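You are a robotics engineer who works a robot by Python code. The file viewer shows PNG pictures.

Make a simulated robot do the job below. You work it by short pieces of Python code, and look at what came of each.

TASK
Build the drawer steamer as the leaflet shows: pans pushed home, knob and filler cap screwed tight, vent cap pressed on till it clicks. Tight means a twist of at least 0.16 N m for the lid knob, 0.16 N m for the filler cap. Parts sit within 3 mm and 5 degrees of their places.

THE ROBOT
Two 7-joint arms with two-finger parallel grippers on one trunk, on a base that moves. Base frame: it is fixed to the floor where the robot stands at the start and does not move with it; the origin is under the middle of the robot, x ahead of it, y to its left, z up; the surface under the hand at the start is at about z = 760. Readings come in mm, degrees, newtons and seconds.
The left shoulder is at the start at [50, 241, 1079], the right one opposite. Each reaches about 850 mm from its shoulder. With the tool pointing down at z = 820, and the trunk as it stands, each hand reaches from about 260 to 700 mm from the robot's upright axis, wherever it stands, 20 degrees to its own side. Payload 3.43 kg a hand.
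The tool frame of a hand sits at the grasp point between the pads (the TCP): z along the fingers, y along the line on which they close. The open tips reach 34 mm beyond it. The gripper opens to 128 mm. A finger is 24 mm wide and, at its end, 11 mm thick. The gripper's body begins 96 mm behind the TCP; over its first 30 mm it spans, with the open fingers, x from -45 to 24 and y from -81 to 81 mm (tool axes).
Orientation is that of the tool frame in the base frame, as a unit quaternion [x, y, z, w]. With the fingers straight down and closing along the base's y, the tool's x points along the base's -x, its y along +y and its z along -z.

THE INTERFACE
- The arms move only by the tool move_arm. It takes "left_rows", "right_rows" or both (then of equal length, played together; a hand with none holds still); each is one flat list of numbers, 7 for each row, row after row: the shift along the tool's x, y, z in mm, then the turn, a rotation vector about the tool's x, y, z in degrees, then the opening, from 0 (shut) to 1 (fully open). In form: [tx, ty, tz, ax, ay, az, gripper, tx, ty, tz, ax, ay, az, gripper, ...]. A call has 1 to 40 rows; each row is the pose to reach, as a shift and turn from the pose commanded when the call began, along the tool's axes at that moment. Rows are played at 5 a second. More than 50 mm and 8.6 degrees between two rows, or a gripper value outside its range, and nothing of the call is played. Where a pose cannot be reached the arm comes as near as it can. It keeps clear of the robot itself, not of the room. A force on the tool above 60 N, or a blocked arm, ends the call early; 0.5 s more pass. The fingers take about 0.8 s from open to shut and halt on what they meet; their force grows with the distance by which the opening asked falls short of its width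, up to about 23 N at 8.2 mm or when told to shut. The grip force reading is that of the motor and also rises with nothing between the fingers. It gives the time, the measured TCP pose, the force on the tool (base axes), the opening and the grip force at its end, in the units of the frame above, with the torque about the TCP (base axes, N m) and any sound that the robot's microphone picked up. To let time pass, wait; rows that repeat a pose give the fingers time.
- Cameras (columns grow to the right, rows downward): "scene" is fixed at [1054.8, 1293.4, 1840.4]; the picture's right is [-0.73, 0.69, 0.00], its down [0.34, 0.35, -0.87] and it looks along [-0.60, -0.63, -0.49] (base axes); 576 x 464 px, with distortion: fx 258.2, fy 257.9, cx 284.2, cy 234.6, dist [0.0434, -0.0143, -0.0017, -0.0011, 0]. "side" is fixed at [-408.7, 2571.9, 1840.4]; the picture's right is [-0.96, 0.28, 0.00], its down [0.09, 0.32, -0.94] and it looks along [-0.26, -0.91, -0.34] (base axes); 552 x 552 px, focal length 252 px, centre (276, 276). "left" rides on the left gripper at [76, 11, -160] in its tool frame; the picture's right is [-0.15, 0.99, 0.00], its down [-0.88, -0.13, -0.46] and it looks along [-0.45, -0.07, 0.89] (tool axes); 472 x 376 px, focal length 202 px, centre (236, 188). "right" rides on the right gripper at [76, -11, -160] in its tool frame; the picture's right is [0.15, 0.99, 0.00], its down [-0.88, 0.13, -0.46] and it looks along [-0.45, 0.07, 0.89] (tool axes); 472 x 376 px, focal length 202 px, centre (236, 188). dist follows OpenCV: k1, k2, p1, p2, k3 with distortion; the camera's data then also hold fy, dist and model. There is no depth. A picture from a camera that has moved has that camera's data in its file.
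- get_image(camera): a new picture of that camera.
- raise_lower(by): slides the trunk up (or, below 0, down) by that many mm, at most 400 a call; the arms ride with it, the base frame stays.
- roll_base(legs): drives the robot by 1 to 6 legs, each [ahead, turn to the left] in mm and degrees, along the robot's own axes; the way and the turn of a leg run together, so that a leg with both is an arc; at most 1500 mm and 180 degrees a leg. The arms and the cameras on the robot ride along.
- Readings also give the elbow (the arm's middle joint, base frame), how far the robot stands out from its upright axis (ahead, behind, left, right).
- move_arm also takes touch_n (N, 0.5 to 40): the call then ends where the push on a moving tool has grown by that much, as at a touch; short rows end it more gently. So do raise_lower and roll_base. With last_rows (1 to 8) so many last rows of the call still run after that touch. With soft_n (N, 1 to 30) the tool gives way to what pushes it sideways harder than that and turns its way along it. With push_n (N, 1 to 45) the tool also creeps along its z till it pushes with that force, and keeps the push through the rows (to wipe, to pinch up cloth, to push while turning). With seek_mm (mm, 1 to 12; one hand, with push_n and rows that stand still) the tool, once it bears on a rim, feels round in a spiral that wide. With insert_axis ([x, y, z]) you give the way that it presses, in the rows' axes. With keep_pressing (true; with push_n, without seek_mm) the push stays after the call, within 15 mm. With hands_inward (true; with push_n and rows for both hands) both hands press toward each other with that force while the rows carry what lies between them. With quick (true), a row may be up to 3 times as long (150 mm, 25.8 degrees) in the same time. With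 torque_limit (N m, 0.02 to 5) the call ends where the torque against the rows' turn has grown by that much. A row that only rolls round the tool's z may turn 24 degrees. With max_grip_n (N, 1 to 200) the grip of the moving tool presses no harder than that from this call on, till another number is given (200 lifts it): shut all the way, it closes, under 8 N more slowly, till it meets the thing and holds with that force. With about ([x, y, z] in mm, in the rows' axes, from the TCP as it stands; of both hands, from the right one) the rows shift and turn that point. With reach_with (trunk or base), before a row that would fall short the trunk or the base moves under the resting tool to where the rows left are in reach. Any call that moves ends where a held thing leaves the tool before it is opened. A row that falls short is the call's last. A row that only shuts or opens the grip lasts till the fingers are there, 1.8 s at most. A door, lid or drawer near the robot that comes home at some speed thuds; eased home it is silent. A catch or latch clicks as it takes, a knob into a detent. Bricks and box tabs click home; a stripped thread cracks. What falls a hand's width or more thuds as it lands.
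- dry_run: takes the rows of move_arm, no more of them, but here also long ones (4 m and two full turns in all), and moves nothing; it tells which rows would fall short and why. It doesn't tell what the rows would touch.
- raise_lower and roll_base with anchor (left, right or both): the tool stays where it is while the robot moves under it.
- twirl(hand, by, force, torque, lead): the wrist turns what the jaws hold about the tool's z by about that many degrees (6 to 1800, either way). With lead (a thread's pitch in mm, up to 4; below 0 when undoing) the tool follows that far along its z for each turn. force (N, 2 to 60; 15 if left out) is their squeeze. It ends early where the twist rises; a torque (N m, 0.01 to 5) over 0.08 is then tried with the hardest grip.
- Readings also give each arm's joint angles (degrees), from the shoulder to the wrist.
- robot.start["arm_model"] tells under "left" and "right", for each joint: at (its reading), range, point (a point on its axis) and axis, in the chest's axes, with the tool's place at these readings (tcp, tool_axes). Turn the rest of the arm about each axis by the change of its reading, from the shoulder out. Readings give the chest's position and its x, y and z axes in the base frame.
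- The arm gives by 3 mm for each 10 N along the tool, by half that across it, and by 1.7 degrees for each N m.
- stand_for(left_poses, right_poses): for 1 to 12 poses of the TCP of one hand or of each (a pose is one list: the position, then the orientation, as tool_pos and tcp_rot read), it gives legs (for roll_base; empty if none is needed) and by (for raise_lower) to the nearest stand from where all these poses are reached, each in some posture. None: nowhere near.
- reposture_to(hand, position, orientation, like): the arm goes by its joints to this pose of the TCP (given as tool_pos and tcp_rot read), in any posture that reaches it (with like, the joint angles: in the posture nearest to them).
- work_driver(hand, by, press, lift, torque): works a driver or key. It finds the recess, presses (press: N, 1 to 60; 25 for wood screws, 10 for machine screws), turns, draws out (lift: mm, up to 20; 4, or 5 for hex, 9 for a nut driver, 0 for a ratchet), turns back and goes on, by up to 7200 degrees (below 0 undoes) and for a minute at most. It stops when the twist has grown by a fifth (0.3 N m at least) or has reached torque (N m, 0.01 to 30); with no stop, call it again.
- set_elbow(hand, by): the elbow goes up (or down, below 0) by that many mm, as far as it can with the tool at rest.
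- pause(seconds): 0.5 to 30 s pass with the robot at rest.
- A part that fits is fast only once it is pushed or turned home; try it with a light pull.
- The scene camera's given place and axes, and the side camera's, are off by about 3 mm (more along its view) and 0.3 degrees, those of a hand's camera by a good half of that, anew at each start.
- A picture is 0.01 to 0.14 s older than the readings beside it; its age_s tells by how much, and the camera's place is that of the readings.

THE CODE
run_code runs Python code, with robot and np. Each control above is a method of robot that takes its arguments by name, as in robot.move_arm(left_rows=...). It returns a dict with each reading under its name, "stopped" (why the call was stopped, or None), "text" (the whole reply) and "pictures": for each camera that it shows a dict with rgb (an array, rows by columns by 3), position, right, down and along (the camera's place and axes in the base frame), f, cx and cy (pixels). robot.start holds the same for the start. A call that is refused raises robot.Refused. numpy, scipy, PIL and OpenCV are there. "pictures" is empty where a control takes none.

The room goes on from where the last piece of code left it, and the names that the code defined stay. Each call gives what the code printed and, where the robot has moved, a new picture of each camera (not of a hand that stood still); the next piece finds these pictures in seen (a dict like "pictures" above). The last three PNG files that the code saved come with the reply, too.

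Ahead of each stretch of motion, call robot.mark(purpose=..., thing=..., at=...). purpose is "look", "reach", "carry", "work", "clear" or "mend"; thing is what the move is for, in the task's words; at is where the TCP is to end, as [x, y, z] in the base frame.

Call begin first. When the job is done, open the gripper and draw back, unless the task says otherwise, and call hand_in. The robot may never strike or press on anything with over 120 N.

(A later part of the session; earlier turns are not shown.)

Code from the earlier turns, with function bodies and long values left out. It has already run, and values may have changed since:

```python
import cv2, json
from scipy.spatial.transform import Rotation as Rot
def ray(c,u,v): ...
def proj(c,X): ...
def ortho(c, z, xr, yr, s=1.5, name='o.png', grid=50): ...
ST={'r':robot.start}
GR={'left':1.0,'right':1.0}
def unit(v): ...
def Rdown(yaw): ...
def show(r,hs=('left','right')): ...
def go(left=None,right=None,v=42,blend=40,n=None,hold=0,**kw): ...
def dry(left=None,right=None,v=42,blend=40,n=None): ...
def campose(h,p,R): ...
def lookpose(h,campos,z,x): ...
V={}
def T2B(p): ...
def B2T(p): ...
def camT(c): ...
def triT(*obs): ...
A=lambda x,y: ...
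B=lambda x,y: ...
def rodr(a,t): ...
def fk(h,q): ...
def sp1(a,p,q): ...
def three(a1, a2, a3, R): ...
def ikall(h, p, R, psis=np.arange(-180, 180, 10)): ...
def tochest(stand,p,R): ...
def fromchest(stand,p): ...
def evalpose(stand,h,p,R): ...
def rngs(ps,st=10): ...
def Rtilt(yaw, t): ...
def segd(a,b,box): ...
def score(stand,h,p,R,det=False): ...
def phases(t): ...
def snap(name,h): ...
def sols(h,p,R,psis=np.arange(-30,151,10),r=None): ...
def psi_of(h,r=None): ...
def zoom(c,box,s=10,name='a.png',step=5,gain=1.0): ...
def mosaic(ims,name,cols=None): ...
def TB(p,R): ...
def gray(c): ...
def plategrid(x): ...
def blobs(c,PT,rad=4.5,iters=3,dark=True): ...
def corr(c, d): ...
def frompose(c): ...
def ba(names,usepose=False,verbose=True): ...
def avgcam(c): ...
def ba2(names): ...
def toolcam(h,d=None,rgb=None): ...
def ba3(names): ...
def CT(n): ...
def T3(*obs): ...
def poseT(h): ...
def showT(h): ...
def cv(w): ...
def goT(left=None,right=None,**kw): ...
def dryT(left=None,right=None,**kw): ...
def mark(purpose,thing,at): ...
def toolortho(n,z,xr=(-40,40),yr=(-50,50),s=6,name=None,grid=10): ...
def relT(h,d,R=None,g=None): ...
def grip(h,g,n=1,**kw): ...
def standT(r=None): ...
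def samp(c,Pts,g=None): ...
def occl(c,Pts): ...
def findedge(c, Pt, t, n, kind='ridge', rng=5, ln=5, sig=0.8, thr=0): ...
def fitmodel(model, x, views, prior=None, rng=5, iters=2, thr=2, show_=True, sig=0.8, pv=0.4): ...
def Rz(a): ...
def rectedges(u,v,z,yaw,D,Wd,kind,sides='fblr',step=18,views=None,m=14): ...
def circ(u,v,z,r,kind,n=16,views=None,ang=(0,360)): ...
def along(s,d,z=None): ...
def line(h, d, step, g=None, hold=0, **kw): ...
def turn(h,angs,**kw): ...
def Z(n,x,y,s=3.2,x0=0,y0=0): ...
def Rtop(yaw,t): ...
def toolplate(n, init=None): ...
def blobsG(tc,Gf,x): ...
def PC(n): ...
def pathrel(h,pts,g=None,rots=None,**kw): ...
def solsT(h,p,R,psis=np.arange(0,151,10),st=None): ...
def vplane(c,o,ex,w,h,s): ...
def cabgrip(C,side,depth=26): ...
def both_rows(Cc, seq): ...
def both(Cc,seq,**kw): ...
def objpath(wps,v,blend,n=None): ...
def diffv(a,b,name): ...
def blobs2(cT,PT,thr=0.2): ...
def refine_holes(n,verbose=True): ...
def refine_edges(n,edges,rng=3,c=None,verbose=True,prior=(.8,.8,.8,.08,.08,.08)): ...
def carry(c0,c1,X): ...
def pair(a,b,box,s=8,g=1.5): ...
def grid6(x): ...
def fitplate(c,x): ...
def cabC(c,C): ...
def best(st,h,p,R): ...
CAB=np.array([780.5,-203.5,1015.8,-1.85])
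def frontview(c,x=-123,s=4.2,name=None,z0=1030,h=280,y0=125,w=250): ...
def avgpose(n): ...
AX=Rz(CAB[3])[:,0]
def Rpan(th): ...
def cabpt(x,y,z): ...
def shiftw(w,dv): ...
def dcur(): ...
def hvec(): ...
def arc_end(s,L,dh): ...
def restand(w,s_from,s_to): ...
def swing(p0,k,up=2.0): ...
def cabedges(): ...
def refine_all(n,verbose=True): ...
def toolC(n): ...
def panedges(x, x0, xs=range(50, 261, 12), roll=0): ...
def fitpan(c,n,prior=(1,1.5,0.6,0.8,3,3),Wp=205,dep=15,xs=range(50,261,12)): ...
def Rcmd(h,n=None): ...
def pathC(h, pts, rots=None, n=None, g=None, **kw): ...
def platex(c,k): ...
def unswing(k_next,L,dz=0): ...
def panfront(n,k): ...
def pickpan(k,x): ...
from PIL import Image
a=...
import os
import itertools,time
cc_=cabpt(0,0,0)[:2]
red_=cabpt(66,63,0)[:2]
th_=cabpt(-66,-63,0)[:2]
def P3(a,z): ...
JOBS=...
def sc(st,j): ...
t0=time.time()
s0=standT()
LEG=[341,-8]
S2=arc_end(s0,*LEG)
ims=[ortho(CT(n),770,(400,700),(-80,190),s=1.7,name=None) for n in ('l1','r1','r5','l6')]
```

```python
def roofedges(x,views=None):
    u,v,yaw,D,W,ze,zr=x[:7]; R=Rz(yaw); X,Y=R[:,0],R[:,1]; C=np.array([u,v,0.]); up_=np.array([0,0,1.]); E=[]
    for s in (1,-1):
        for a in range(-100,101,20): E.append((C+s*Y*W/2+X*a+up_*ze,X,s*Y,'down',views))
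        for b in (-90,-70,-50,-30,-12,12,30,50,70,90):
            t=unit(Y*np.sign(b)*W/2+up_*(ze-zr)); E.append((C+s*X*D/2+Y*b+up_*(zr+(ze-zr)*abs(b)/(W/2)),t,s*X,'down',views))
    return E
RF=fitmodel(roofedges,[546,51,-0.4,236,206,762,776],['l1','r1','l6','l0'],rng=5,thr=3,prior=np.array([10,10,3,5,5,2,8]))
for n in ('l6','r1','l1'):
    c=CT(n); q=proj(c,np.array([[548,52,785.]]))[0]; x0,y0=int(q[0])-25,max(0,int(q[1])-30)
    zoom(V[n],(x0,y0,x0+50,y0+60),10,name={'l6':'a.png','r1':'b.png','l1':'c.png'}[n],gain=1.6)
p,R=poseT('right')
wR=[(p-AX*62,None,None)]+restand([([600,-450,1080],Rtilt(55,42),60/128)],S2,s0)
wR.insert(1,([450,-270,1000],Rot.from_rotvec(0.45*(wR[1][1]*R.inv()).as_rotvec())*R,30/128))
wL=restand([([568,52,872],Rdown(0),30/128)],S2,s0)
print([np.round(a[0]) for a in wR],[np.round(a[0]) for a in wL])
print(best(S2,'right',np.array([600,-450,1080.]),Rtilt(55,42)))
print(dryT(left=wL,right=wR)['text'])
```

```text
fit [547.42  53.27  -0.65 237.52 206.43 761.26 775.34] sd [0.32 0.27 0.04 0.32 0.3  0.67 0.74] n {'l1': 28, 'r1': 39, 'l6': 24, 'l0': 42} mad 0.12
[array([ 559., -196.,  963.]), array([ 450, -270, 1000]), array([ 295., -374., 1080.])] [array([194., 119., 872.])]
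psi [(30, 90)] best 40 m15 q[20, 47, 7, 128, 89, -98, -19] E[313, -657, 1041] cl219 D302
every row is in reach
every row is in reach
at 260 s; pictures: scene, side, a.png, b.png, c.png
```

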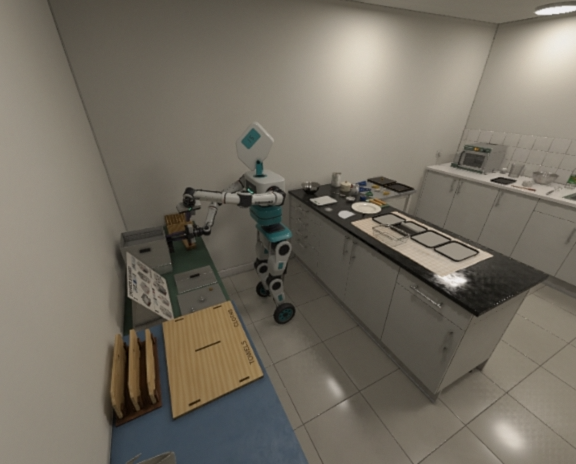

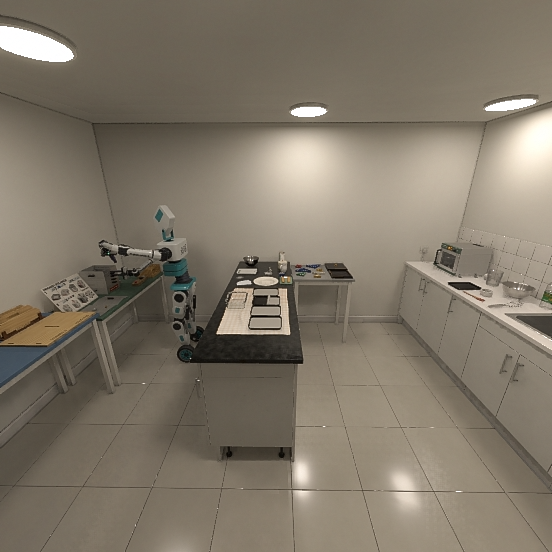

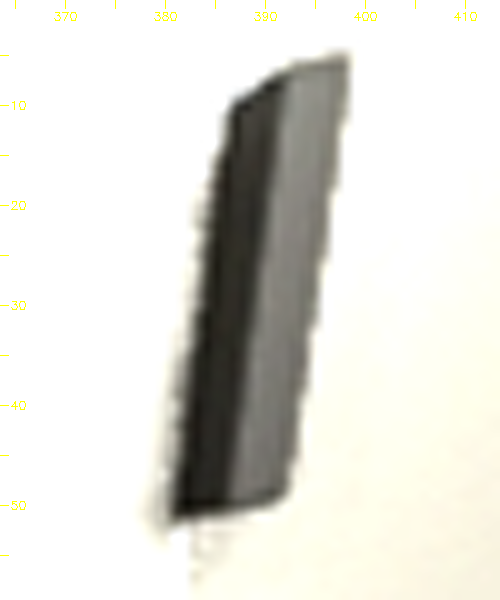

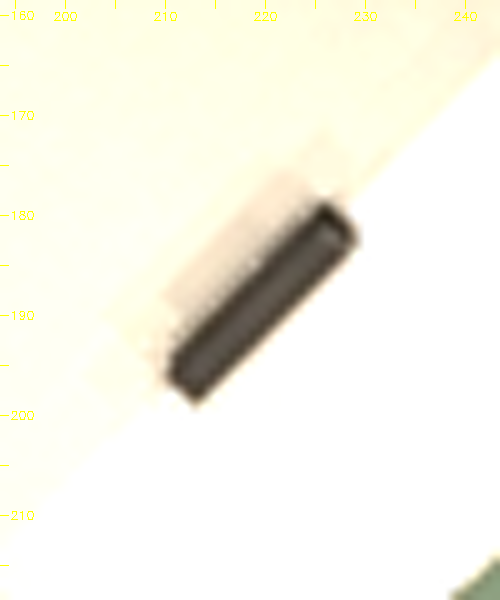

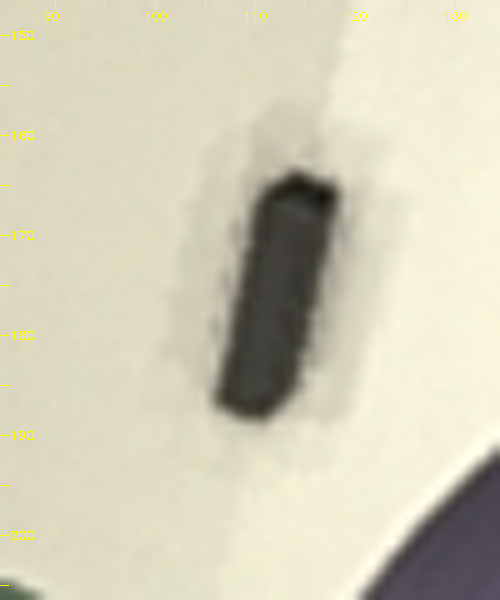

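```python
c=CT('l6')
for px in ((382.3,40),(387.6,40),(393.6,40)):
    d=ray(c,*px); o=np.array(c['position'])
    print(px,[ (o+d*(vv-o[1])/d[1]).round(1) for vv in (48.2,58.2)])
mark('clear','pan 4',wR[-1][0])
r=goT(left=wL,right=wR,v=42,blend=30)
print(standT())
```

```text
(382.3, 40) [array([560.1,  48.2, 774.6]), array([559.4,  58.2, 758.1])]
(387.6, 40) [array([562.4,  48.2, 788.7]), array([561.7,  58.2, 772.8])]
(393.6, 40) [array([564.8,  48.2, 803.6]), array([564.2,  58.2, 788.3])]
t 265.3 stopped: None
left [216.2, 65.5, 872.5] [0.062, 0.998, 0.002, 0.0] F [-0.1, 0.3, 0.0] T [0.02, 0.05, 0.0] w 29.9 gf 0.1 q [94.2, 67.1, -123.8, 134.4, 69.2, -68.1, 78.8] elb [177.6, 338.3, 1229.4]
right [188.7, -435.7, 1079.8] [-0.377, 0.854, 0.146, 0.327] F [0.8, 0.8, 0.3] T [0.0, -0.01, 0.02] w 59.9 gf 0.0 q [83.1, 86.6, -77.3, 128.4, 110.0, -55.8, -25.2] elb [-189.9, -670.9, 1227.6]
left joints allow a turn about the tool's z of: [250.0, -90.0] | right joints allow a turn about the tool's z of: [190.0, -140.0] | trunk travel left (down, up): [-402.0, -1.0] | robot x, y, heading: [-137.3, -119.6, -15.1] | stands out: [447.0, 280.0, 587.0, 612.0] | chest position: [-136.5, -116.7, 1228.4] | chest axes: [[0.9661, -0.2582, 0.0], [0.2582, 0.9661, 0.0], [0.0, 0.0, 1.0]] | stops so far: 2
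left T [191.9 119.2 872.5] z [-0.0008  0.0039 -1.    ] y [-0.1373  0.9905  0.004 ] F [-0.2  0.3  0. ] M [0.01 0.05 0.  ] psi 106 elbowT [  84.  373. 1229.]
right T [ 295.  -372.  1079.8] z [ 0.3049  0.5953 -0.7434] y [-0.8886  0.4586  0.0028] F [0.6 1.  0.3] M [ 0.   -0.01  0.02] psi 86 elbowT [ -10. -697. 1228.]
[-101.64469272 -148.05234358    0.03684267 1228.4       ]
at 265 s; pictures: scene, right, left, side
```

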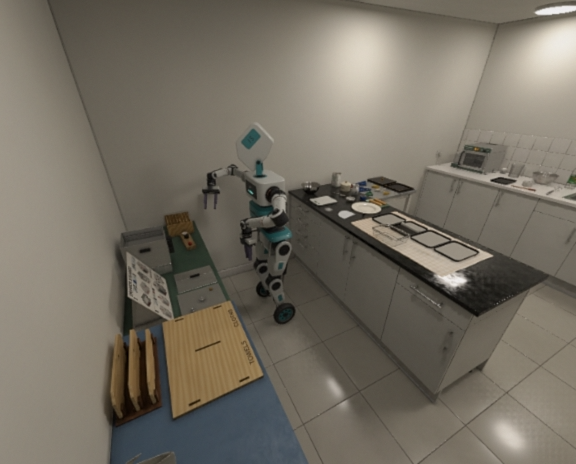

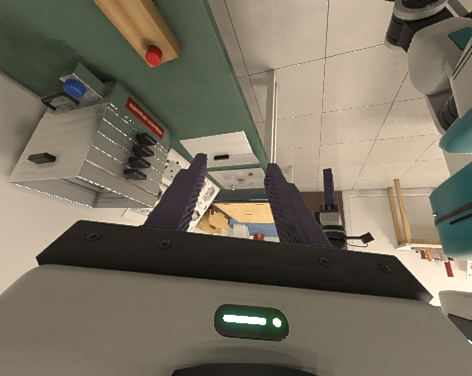

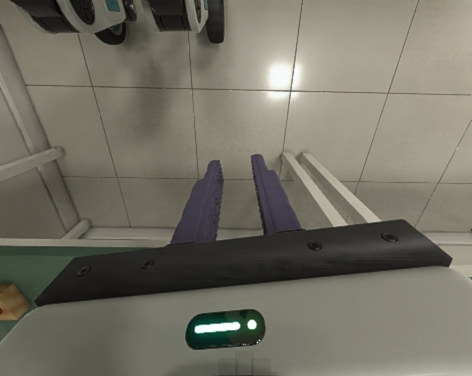

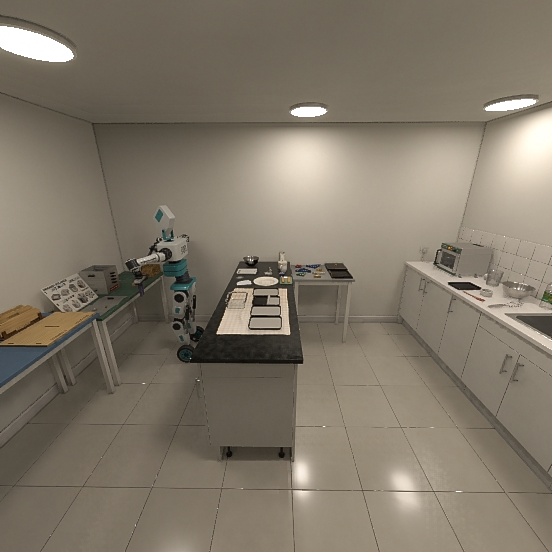

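```python
snap('r54','right')
mark('reach','roof',[547.4,53.3,811])
r=robot.roll_base(legs=[[341,-8]]); ST['r']=r; show(r); showT('left'); showT('right'); print(standT())
```

```text
t 267.8 stopped: None
left [565.9, -98.9, 871.5] [0.132, 0.991, 0.001, -0.001] F [0.5, 0.0, 0.1] T [0.03, 0.01, 0.0] w 29.9 gf 0.0 q [94.2, 67.1, -123.8, 134.5, 69.2, -68.1, 78.8] elb [565.7, 175.0, 1229.0]
right [468.7, -589.4, 1078.7] [-0.317, 0.879, 0.122, 0.336] F [0.4, 0.7, -0.4] T [0.01, 0.03, 0.01] w 59.9 gf 0.0 q [83.1, 86.6, -77.3, 128.6, 109.9, -55.8, -25.1] elb [55.3, -771.2, 1229.9]
trunk travel left (down, up): [-400.0, 1.0] | robot x, y, heading: [190.0, -230.7, -22.9] | stands out: [447.0, 280.0, 587.0, 612.0] | chest position: [191.1, -230.4, 1228.4] | chest axes: [[0.9203, -0.3913, -0.0004], [0.3913, 0.9203, -0.0001], [0.0004, -0.0001, 1.0]] | stops so far: 2
left T [572.2  50.9 871.5] z [-0.0022  0.0017 -1.    ] y [0.003  1.     0.0017] F [0.5 0.1 0.1] M [0.03 0.02 0.  ] psi 106 elbowT [ 501.  315. 1229.]
right T [ 605.3 -448.  1078.7] z [ 0.3849  0.5453 -0.7447] y [-0.8161  0.5779  0.0015] F [ 0.2  0.8 -0.4] M [0.   0.03 0.01] psi 86 elbowT [ 253. -731. 1230.]
[ 244.2203334  -173.08899086   -8.03458781 1228.4       ]
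at 268 s; pictures: scene, right, left, side
```

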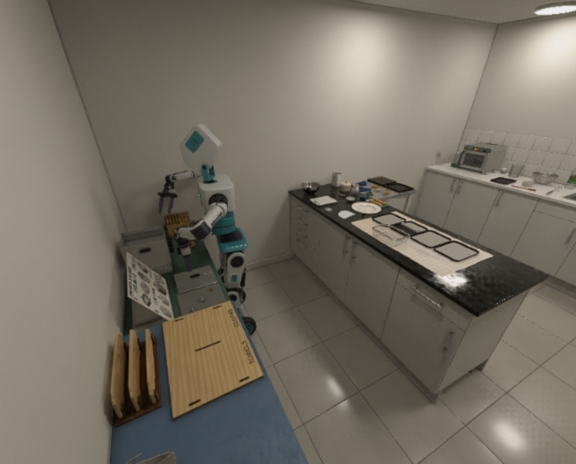

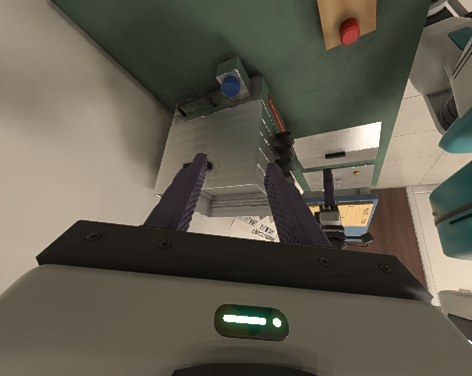

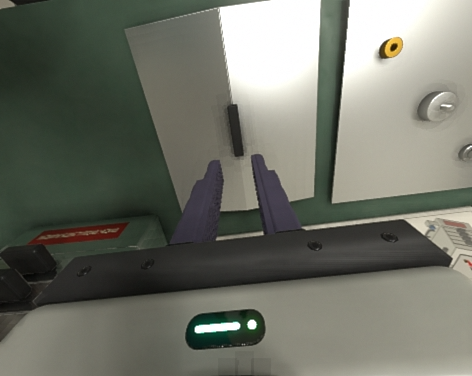

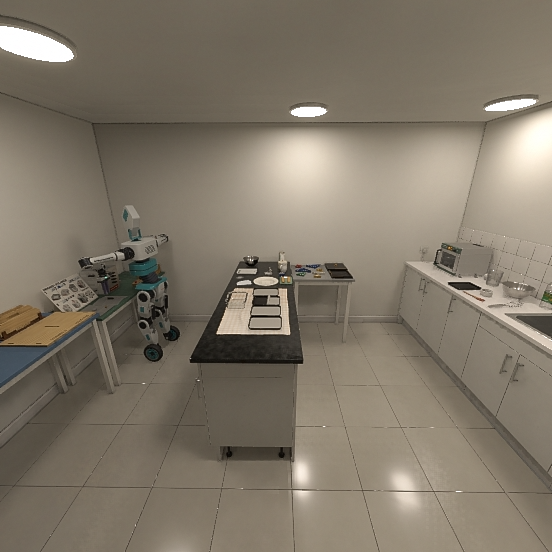

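```python
snap('l55','left'); snap('r55','right')
print(avgpose('l55')[0],poseT('left')[0])
RF2=fitmodel(roofedges,RF,['l55','r55','l1','r1','l6','l0'],rng=4,thr=2,prior=np.array([10,10,3,5,5,2,8]))
x1=fitmodel(lambda x:roofedges(np.r_[x,RF2[3:]]),RF2[:3],{'l':PC('l55')},rng=4,thr=2,pv=0.01)
def handle(x,z=788.6):
    R=Rz(x[2]); X,Y=R[:,0],R[:,1]; C=np.array([x[0],x[1],z]); E=[]
    for s in (1,-1):
        for a in range(-22,23,11): E.append((C+X*a+s*Y*x[3]/2,X,s*Y,'up',None,4))
    E.append((C+X*x[4]/2,Y,X,'up',None,2)); E.append((C-X*x[4]/2-[0,0,13],Y,-X,'up',None,2))
    return E
x2=fitmodel(handle,[*x1,10,60],{'l':PC('l55')},rng=3,thr=2,pv=0.01)
ortho(PC('l55'),788.6,(500,600),(10,100),s=7,name='a.png',grid=10)
zoom(V['l55'],(330,0,472,210),5,'b.png',step=10)
```

```text
[572.00894001  51.68260539 871.62141727] [572.21462866  50.9356334  871.5       ]
fit [547.58  53.47  -0.64 237.38 206.46 760.31 774.19] sd [0.24 0.32 0.04 0.25 0.23 0.58 0.67] n {'l55': 31, 'r55': 28, 'l1': 28, 'r1': 39, 'l6': 24, 'l0': 42} mad 0.15
fit [547.33  53.48  -0.43] sd [0.24 0.12 0.11] n {'l': 31} mad 0.32
fit [546.84  53.86  -0.38  11.64  59.  ] sd [0.29 0.13 0.47 0.25 0.58] n {'l': 12} mad 0.00
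at 268 s; pictures: a.png, b.png
```

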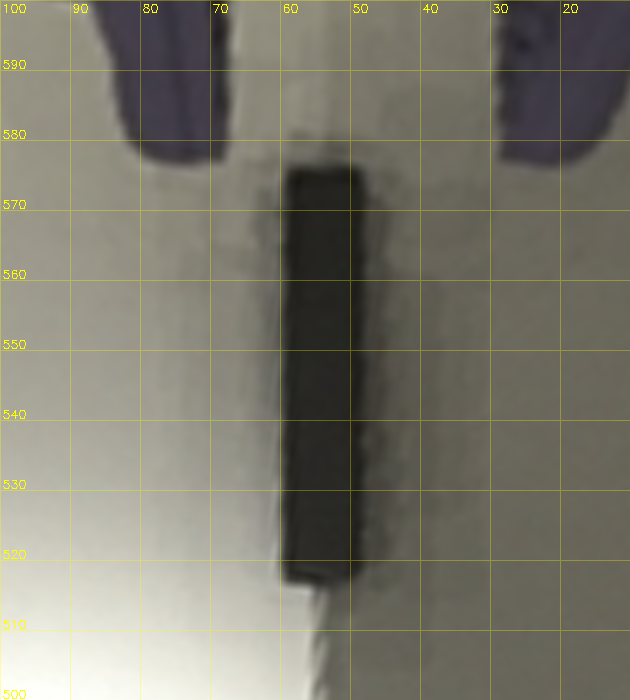

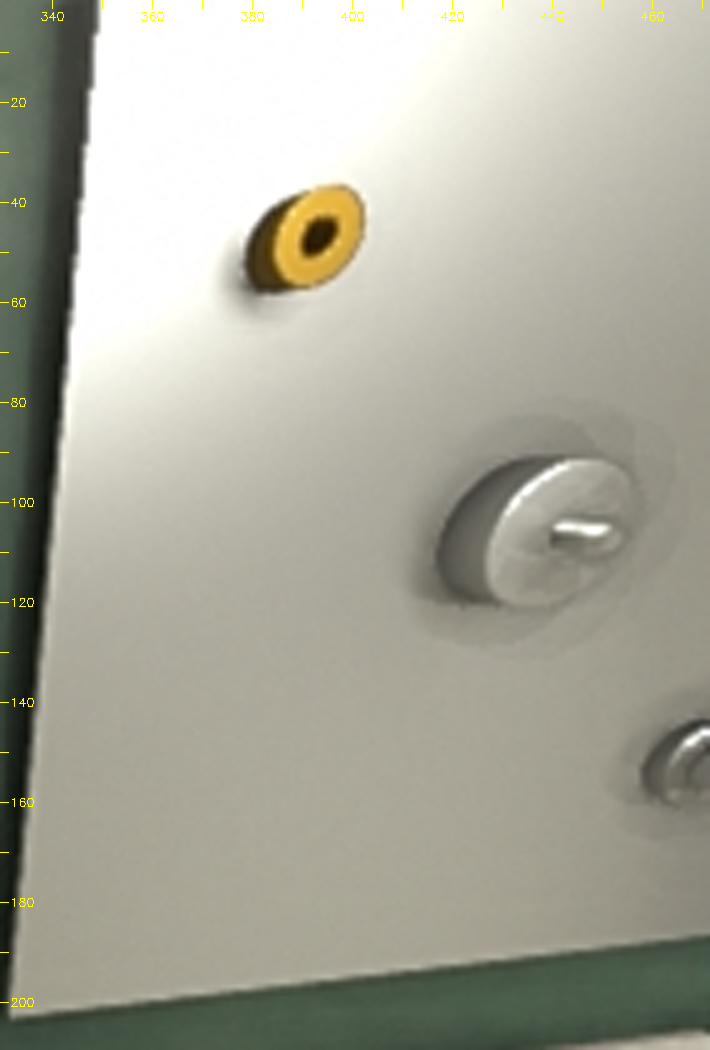

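```python
tgt=np.array([547.2,53.6,810.3]); Rg=Rdown(-0.55)
r=goT(left=[(tgt+[0,0,26],Rg),(tgt,Rg)],v=16,blend=14)
snap('l56','left'); print(avgpose('l56')[0])
Image.fromarray(V['l56']['rgb'][90:250,156:316]).resize((640,640),Image.BICUBIC).save('a.png')
```

```text
t 270.2 stopped: None
left [542.2, -89.7, 811.6] [0.135, 0.991, 0.001, 0.001] F [0.3, 0.2, -0.5] T [-0.01, 0.02, 0.0] w 29.9 gf 0.0 q [79.7, 65.5, -123.4, 131.8, 55.1, -62.9, 83.8] elb [568.4, 170.7, 1194.7]
left joints allow a turn about the tool's z of: [260.0, -90.0] | trunk travel left (down, up): [-400.0, 1.0] | robot x, y, heading: [190.5, -230.9, -22.9] | stands out: [447.0, 280.0, 584.0, 612.0] | chest position: [191.4, -229.7, 1231.9] | chest axes: [[0.9203, -0.3913, 0.0], [0.3913, 0.9203, 0.0], [0.0, 0.0, 1.0]] | stops so far: 2
left T [546.9  53.7 811.6] z [ 0.0017  0.0022 -1.    ] y [0.009  1.     0.0023] F [ 0.2  0.3 -0.5] M [-0.01  0.02  0.  ] psi 108 elbowT [ 505.  312. 1195.]
[547.75387     54.20318193 812.04151035]
at 270 s; pictures: scene, left, side, a.png
```

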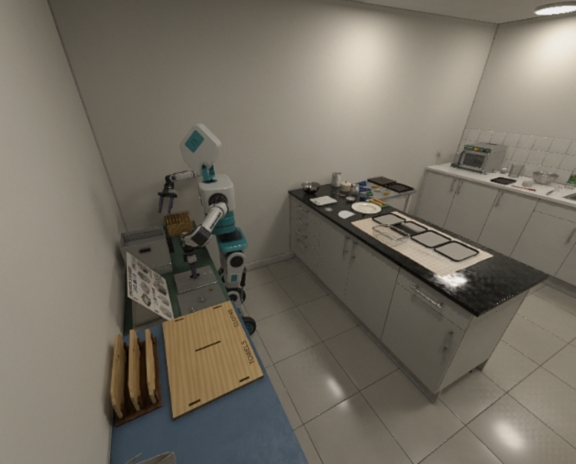

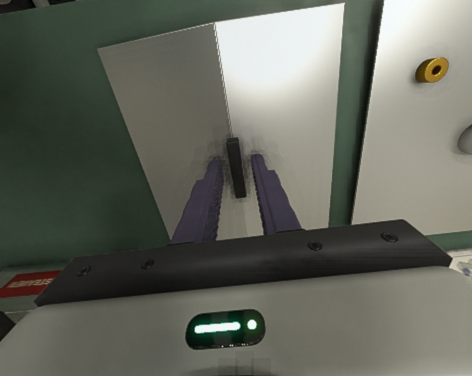

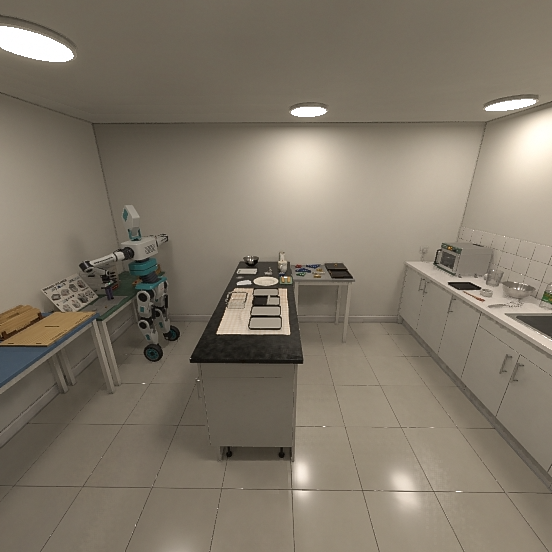

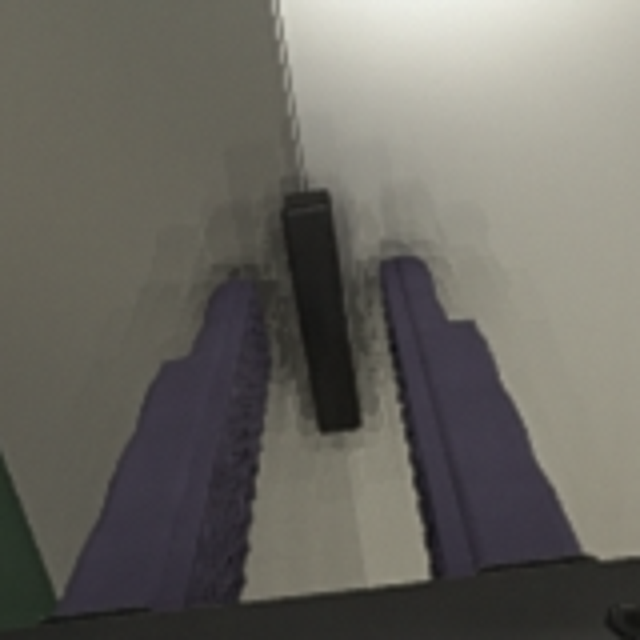

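```python
r=robot.move_arm(left_rows=[0,0,2,0,0,0,20/128, 0,0,2,0,0,0,0, 0,0,2,0,0,0,0]); ST['r']=r; GR['left']=0.; show(r,['left']); showT('left')
snap('l57','left'); print(avgpose('l57')[0])
def inhand(n,model,x0,**kw):
    # camera in a tool-fixed frame whose axes are those of Rdown(0), origin at the TCP
    c=toolcam(V[n]['h'],None,V[n]['rgb']); Rf=Rot.from_quat([0,1,0,0]); d=dict(c)
    for k in ('position','right','down','along'): d[k]=Rf.apply(c[k])
    d['h']=V[n]['h']
    return fitmodel(model,x0,{'l':d},pv=0.01,**kw)
def roofH(x): # centre x,y,yaw,eave z, roll, pitch
    E=roofedges(np.r_[0,0,0,RF2[3],RF2[4],0,14.0]); Q=Rot.from_euler('xyz',[x[4],x[5],x[2]],degrees=True); C=np.array([x[0],x[1],x[3]])
    return [(C+Q.apply(e[0]),Q.apply(e[1]),Q.apply(e[2]))+tuple(e[3:]) for e in E]
H0=inhand('l57',roofH,[0,0,0,-49.5,0,0],rng=3,thr=1.5,prior=np.array([3,3,2,1,0.3,0.3]))
p,R=poseT('left'); Rt=Rdown(CAB[3]-H0[2])
wL=[(p+[0,0,22],None),(p+[30,8,80],None),([630,62,985],None),([660,55,1100],None),([720,-70,1110],Rt),(cabpt(-H0[0],-H0[1],1085),Rt)]
print(dryT(left=wL+[(cabpt(0,0,1030),Rt)])['text'])
```

```text
t 271.3 stopped: None
left [542.9, -90.0, 810.5] [0.135, 0.991, 0.001, 0.001] F [0.1, 0.4, 1.2] T [-0.05, -0.09, 0.02] w 11.6 gf 22.5 q [79.6, 65.4, -123.4, 131.6, 55.0, -62.8, 83.8] elb [568.4, 170.5, 1193.7]
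left joints allow a turn about the tool's z of: [260.0, -90.0] | trunk travel left (down, up): [-400.0, 1.0] | robot x, y, heading: [190.5, -230.9, -22.9] | stands out: [447.0, 280.0, 583.0, 612.0] | chest position: [191.4, -229.7, 1231.9] | chest axes: [[0.9203, -0.3913, 0.0], [0.3913, 0.9203, 0.0], [0.0, 0.0, 1.0]] | stops so far: 2
left T [547.7  53.6 810.5] z [ 0.0017  0.0022 -1.    ] y [0.009  1.     0.0023] F [-0.   0.4  1.2] M [-0.03 -0.1   0.02] psi 108 elbowT [ 505.  312. 1194.]
[547.39367655  53.94667238 811.6902703 ]
fit [ -0.1   -0.18  -0.02 -50.47  -0.08  -0.29] sd [0.2  0.29 0.1  0.22 0.3  0.19] n {'l': 28} mad 0.08
every row is in reach
every row is in reach
at 271 s; pictures: scene, left, side
```

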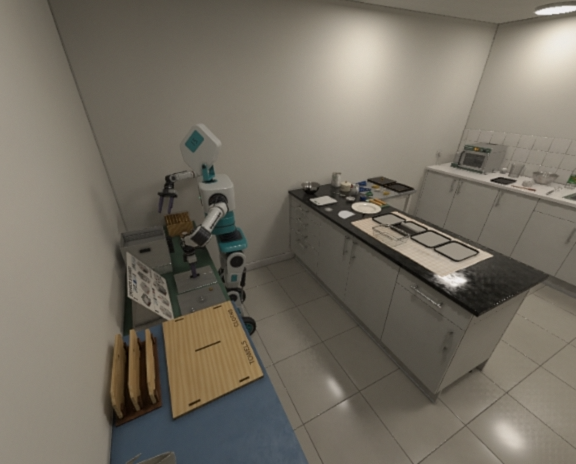

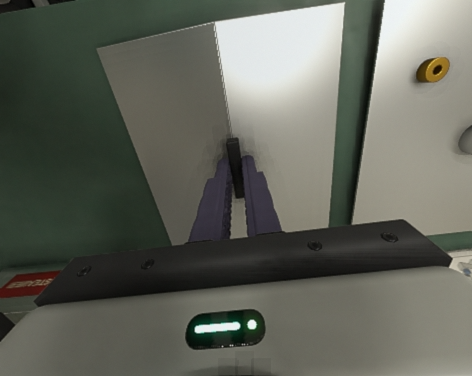

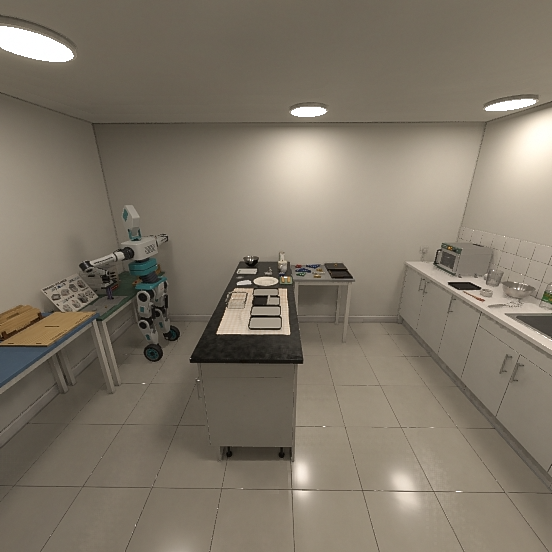

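```python
mark('carry','roof',cabpt(0,0,1034))
r=goT(left=wL,v=36,blend=35,hold=2)
snap('l58','left'); snap('r58','right')
H1=inhand('l58',roofH,H0,rng=3,thr=1.5,prior=np.array([3,3,2,1,0.5,0.5]))
print(toolC('l58')[0])
Image.fromarray(V['l58']['rgb'][0:260]).resize((1416,780),Image.BICUBIC).save('a.png')
Image.fromarray(V['r58']['rgb'][100:260,120:340]).resize((1100,800),Image.BICUBIC).save('b.png')
```

```text
t 275.7 stopped: None
left [701.6, -397.9, 1085.7] [0.148, 0.989, 0.0, 0.002] F [-0.3, 0.6, -3.5] T [-0.04, 0.0, 0.0] w 11.6 gf 23.4 q [106.6, 10.7, -99.7, 67.2, 107.4, -90.4, 61.1] elb [618.3, -108.9, 1314.2]
left joints allow a turn about the tool's z of: [230.0, -130.0] | trunk travel left (down, up): [-400.0, 1.0] | robot x, y, heading: [190.5, -230.9, -22.9] | stands out: [581.0, 280.0, 347.0, 612.0] | chest position: [191.2, -229.8, 1228.8] | chest axes: [[0.9203, -0.3913, -0.0001], [0.3913, 0.9203, -0.0001], [0.0001, 0.0, 1.0]] | stops so far: 2
left T [ 780.7 -202.8 1085.7] z [ 0.004   0.0005 -1.    ] y [0.0353 0.9994 0.0006] F [-0.4  0.5 -3.5] M [-0.04 -0.01  0.  ] psi 104 elbowT [ 625.   55. 1314.]
fit [  0.04   0.01  -0.03 -50.38  -0.18  -0.2 ] sd [0.18 0.43 0.1  0.23 0.46 0.2 ] n {'l': 27} mad 0.04
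[  -0.56941705    0.80872103 1085.55803734]
at 276 s; pictures: scene, left, side, a.png, b.png
```

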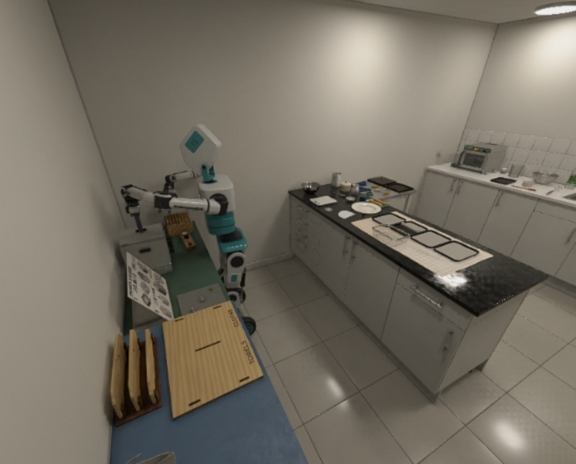

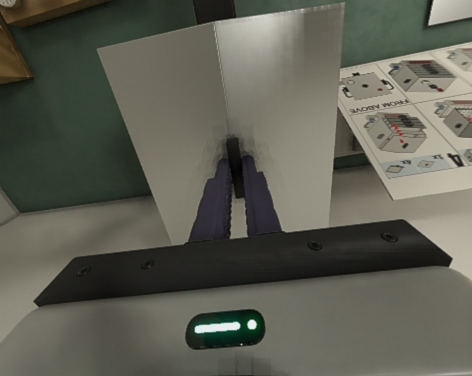

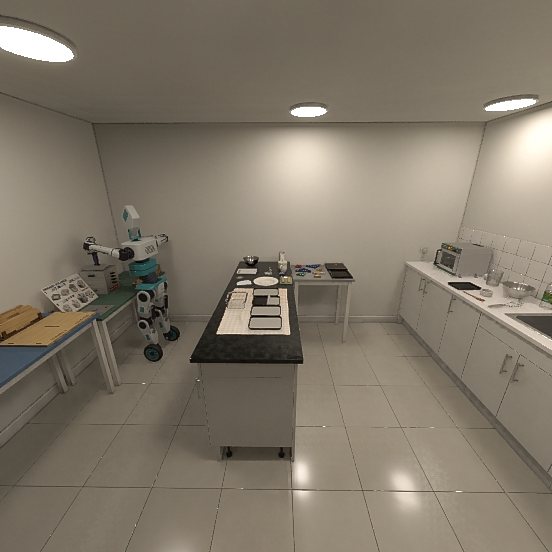

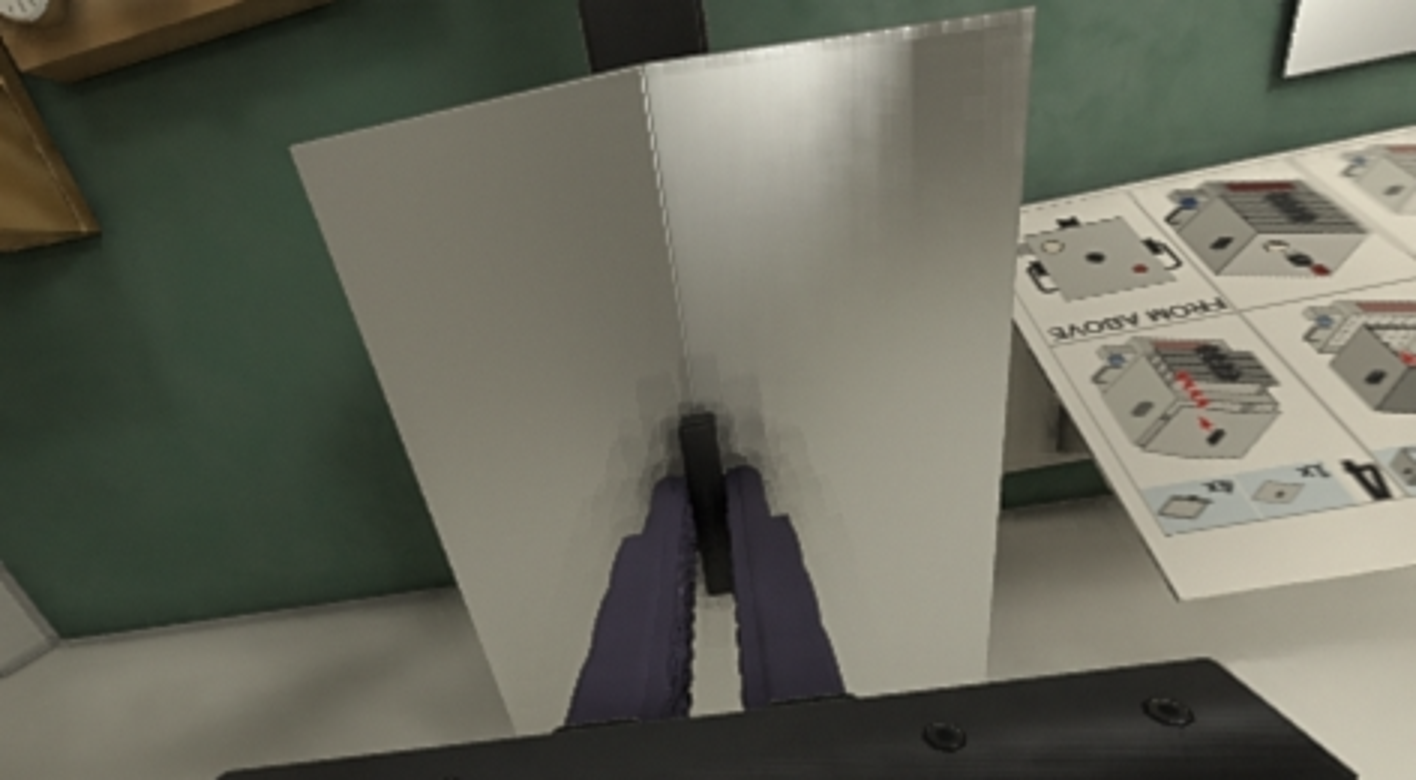

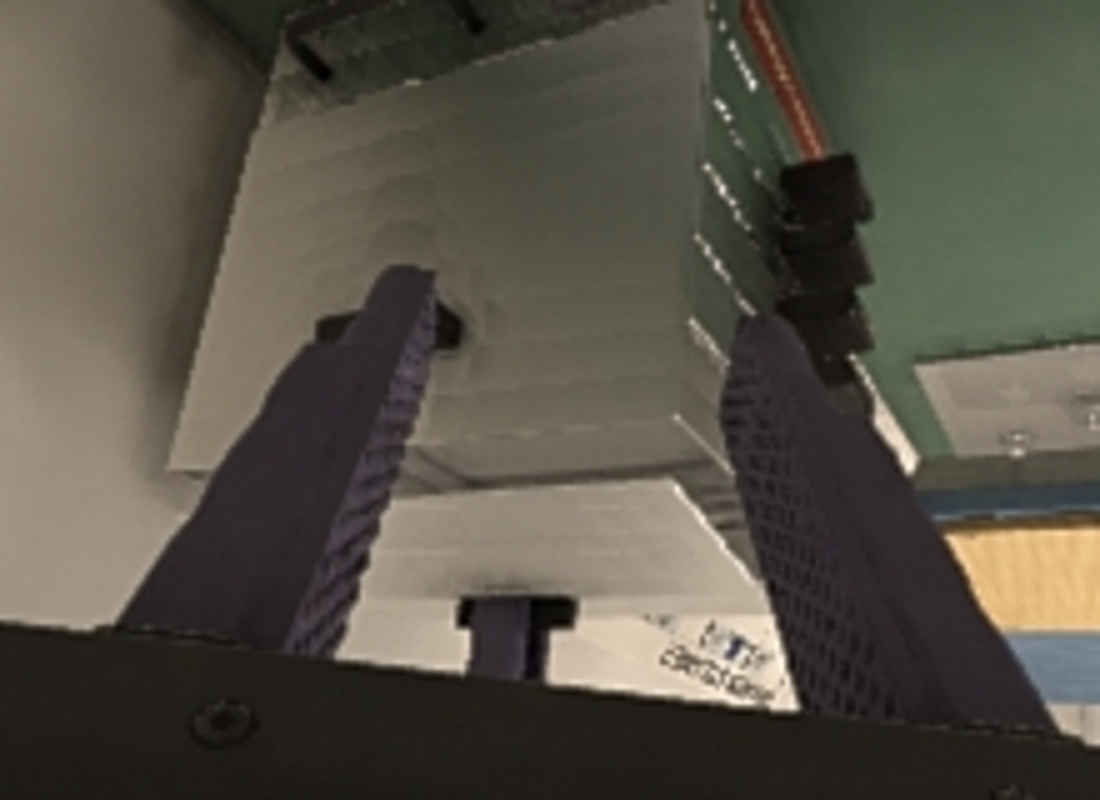

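```python
pts=[[0.3,-0.7,-5],[0.3,-0.7,-10],[0.3,-0.7,-14],[0.3,-0.7,-15.5]]
r=pathC('left',pts,[[0,0,0.12]]*4,'l58',touch_n=3)
snap('l59','left'); snap('r59','right'); print(toolC('l59')[0])
H2=inhand('l59',roofH,H1,rng=2,thr=1.5,prior=np.array([3,3,2,1,0.5,0.5]))
Image.fromarray(V['l59']['rgb'][0:250,70:370]).resize((1500,1250),Image.BICUBIC).save('a.png')
```

```text
t 276.7 stopped: None
left [704.4, -399.0, 1068.7] [0.148, 0.989, 0.0, 0.002] F [-0.7, 0.0, -2.7] T [0.0, 0.0, -0.02] w 11.6 gf 22.8 q [105.0, 10.9, -100.2, 68.0, 106.2, -88.9, 61.5] elb [620.8, -109.4, 1304.7]
left joints allow a turn about the tool's z of: [230.0, -110.0] | trunk travel left (down, up): [-400.0, 1.0] | robot x, y, heading: [190.5, -230.9, -22.9] | stands out: [582.0, 280.0, 348.0, 612.0] | chest position: [191.4, -229.9, 1228.8] | chest axes: [[0.9203, -0.3913, -0.0003], [0.3913, 0.9203, -0.0001], [0.0003, 0.0, 1.0]] | stops so far: 2
left T [ 783.7 -203.1 1068.7] z [ 0.004   0.0005 -1.    ] y [0.0353 0.9994 0.0006] F [-0.7 -0.2 -2.7] M [ 0.    0.   -0.02] psi 104 elbowT [ 628.   55. 1305.]
[   1.93477925    0.37716777 1069.43324642]
fit [ -0.07  -0.2    0.05 -50.49  -0.24  -0.26] sd [0.23 0.44 0.11 0.31 0.47 0.23] n {'l': 28} mad 0.23
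at 277 s; pictures: scene, left, side, a.png
```

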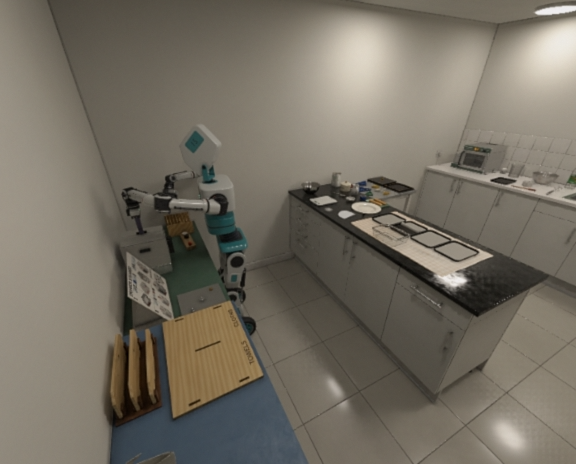

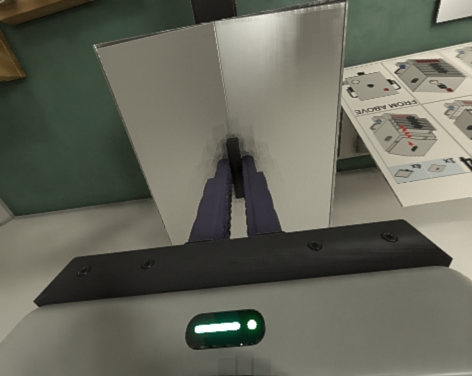

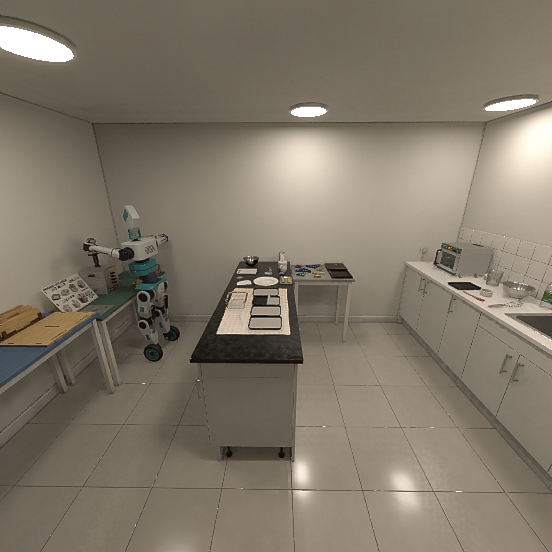

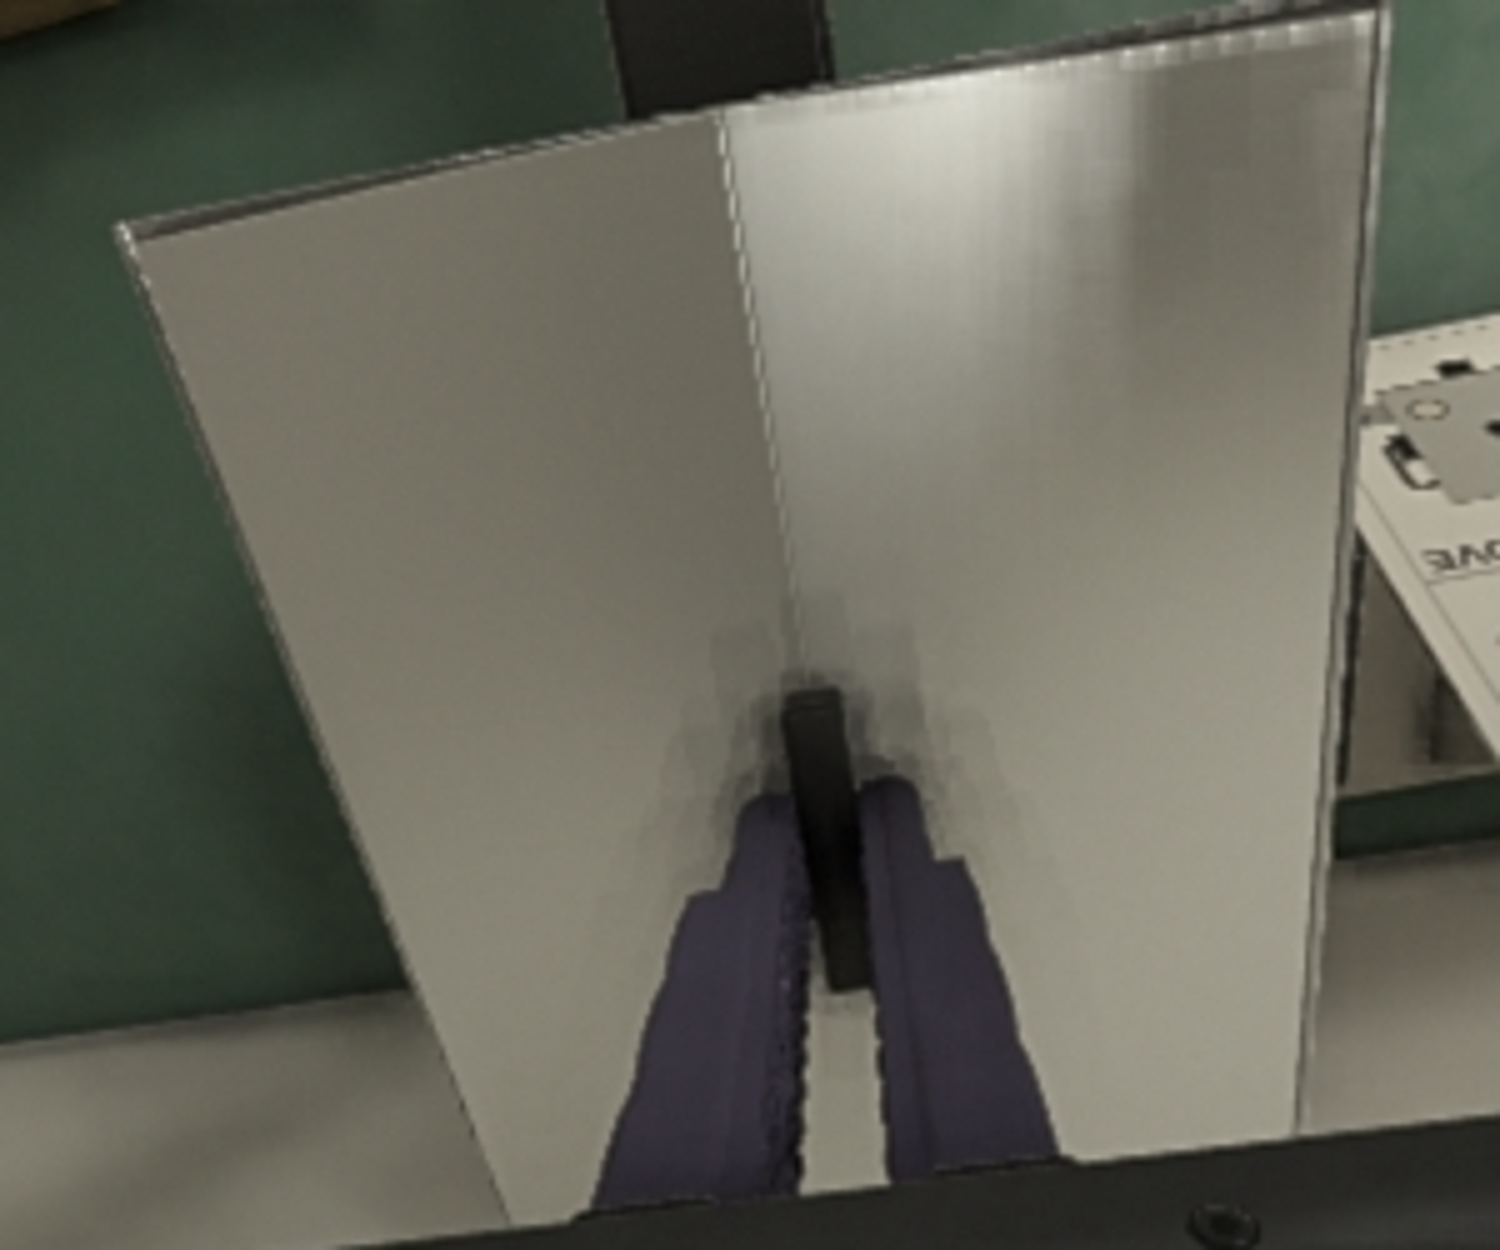

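```python
def handcam(n):
    c=toolcam(V[n]['h'],None,V[n]['rgb']); Rf=Rot.from_quat([0,1,0,0]); d=dict(c)
    for k in ('position','right','down','along'): d[k]=Rf.apply(c[k])
    d['h']=V[n]['h']; return d
d=handcam('l59')
zr=CAB[2]-1069.2
import matplotlib; matplotlib.use('Agg'); import matplotlib.pyplot as plt
fig,ax=plt.subplots(3,1,figsize=(10,10))
a=np.arange(96,116,0.2)
for k,s in enumerate((1,-1)):
    for x0 in (-90,-50,0,40):
        b=np.linspace(x0-18,x0+18,30); P=np.stack(np.broadcast_arrays(b[:,None],s*a[None,:],zr),-1); ax[k].plot(a,samp(d,P).mean(0),label=str(x0))
    ax[k].set_title('side %d'%s); ax[k].legend(); ax[k].grid(); ax[k].set_xticks(range(96,116))
a=np.arange(112,132,0.2)
for y0 in (-85,-60,60,85):
    b=np.linspace(y0-12,y0+12,30); P=np.stack(np.broadcast_arrays(-a[None,:],b[:,None],zr),-1); ax[2].plot(a,samp(d,P).mean(0),label=str(y0))
ax[2].legend(); ax[2].grid(); ax[2].set_xticks(range(112,132))
plt.savefig('a.png'); print(d['position'])
```

```text
Traceback (most recent call last):
  File "code117", line 7, in <module>
    import matplotlib; matplotlib.use('Agg'); import matplotlib.pyplot as plt
    ^^^^^^^^^^^^^^^^^
ModuleNotFoundError: No module named 'matplotlib'
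at 277 s; pictures: none, as the robot has not moved
```

```python
def plot(curves,xs,name=None,W=1000,H=300,title=''):
    im=np.full((H,W,3),255,np.uint8); lo=min(np.nanmin(c) for c in curves); hi=max(np.nanmax(c) for c in curves)
    X=lambda x:(x-xs[0])/(xs[-1]-xs[0])*(W-1)
    for t in range(int(np.ceil(min(xs))),int(max(xs))+1):
        cv2.line(im,(int(X(t)),0),(int(X(t)),H),(215,215,215),1); cv2.putText(im,str(t),(int(X(t))-10,H-4),0,0.4,(0,0,0),1)
    for c,col in zip(curves,[(220,0,0),(0,150,0),(0,0,220),(200,120,0),(150,0,150)]):
        pts=np.c_[X(np.array(xs)),(H-20)-(np.nan_to_num(c,nan=lo)-lo)/(hi-lo)*(H-30)].round().astype(np.int32); cv2.polylines(im,[pts],False,col,2)
    cv2.putText(im,title,(5,15),0,0.5,(0,0,0),1)
    if name: Image.fromarray(im).save(name)
    return im
ims=[]
a=np.arange(96,116,0.2)
for s in (1,-1):
    ims.append(plot([samp(d,np.stack(np.broadcast_arrays(np.linspace(x0-18,x0+18,30)[:,None],s*a[None,:],zr),-1)).mean(0) for x0 in (-90,-50,0,40)],a,title='side %d'%s))
a=np.arange(112,132,0.2)
ims.append(plot([samp(d,np.stack(np.broadcast_arrays(-a[None,:],np.linspace(y0-12,y0+12,30)[:,None],zr),-1)).mean(0) for y0 in (-85,-60,60,85)],a,title='front'))
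Image.fromarray(np.vstack(ims)).save('a.png'); print(d['position'])
```

```text
[-74.99945947  10.81409829 156.26352365]
at 277 s; pictures: a.png
```

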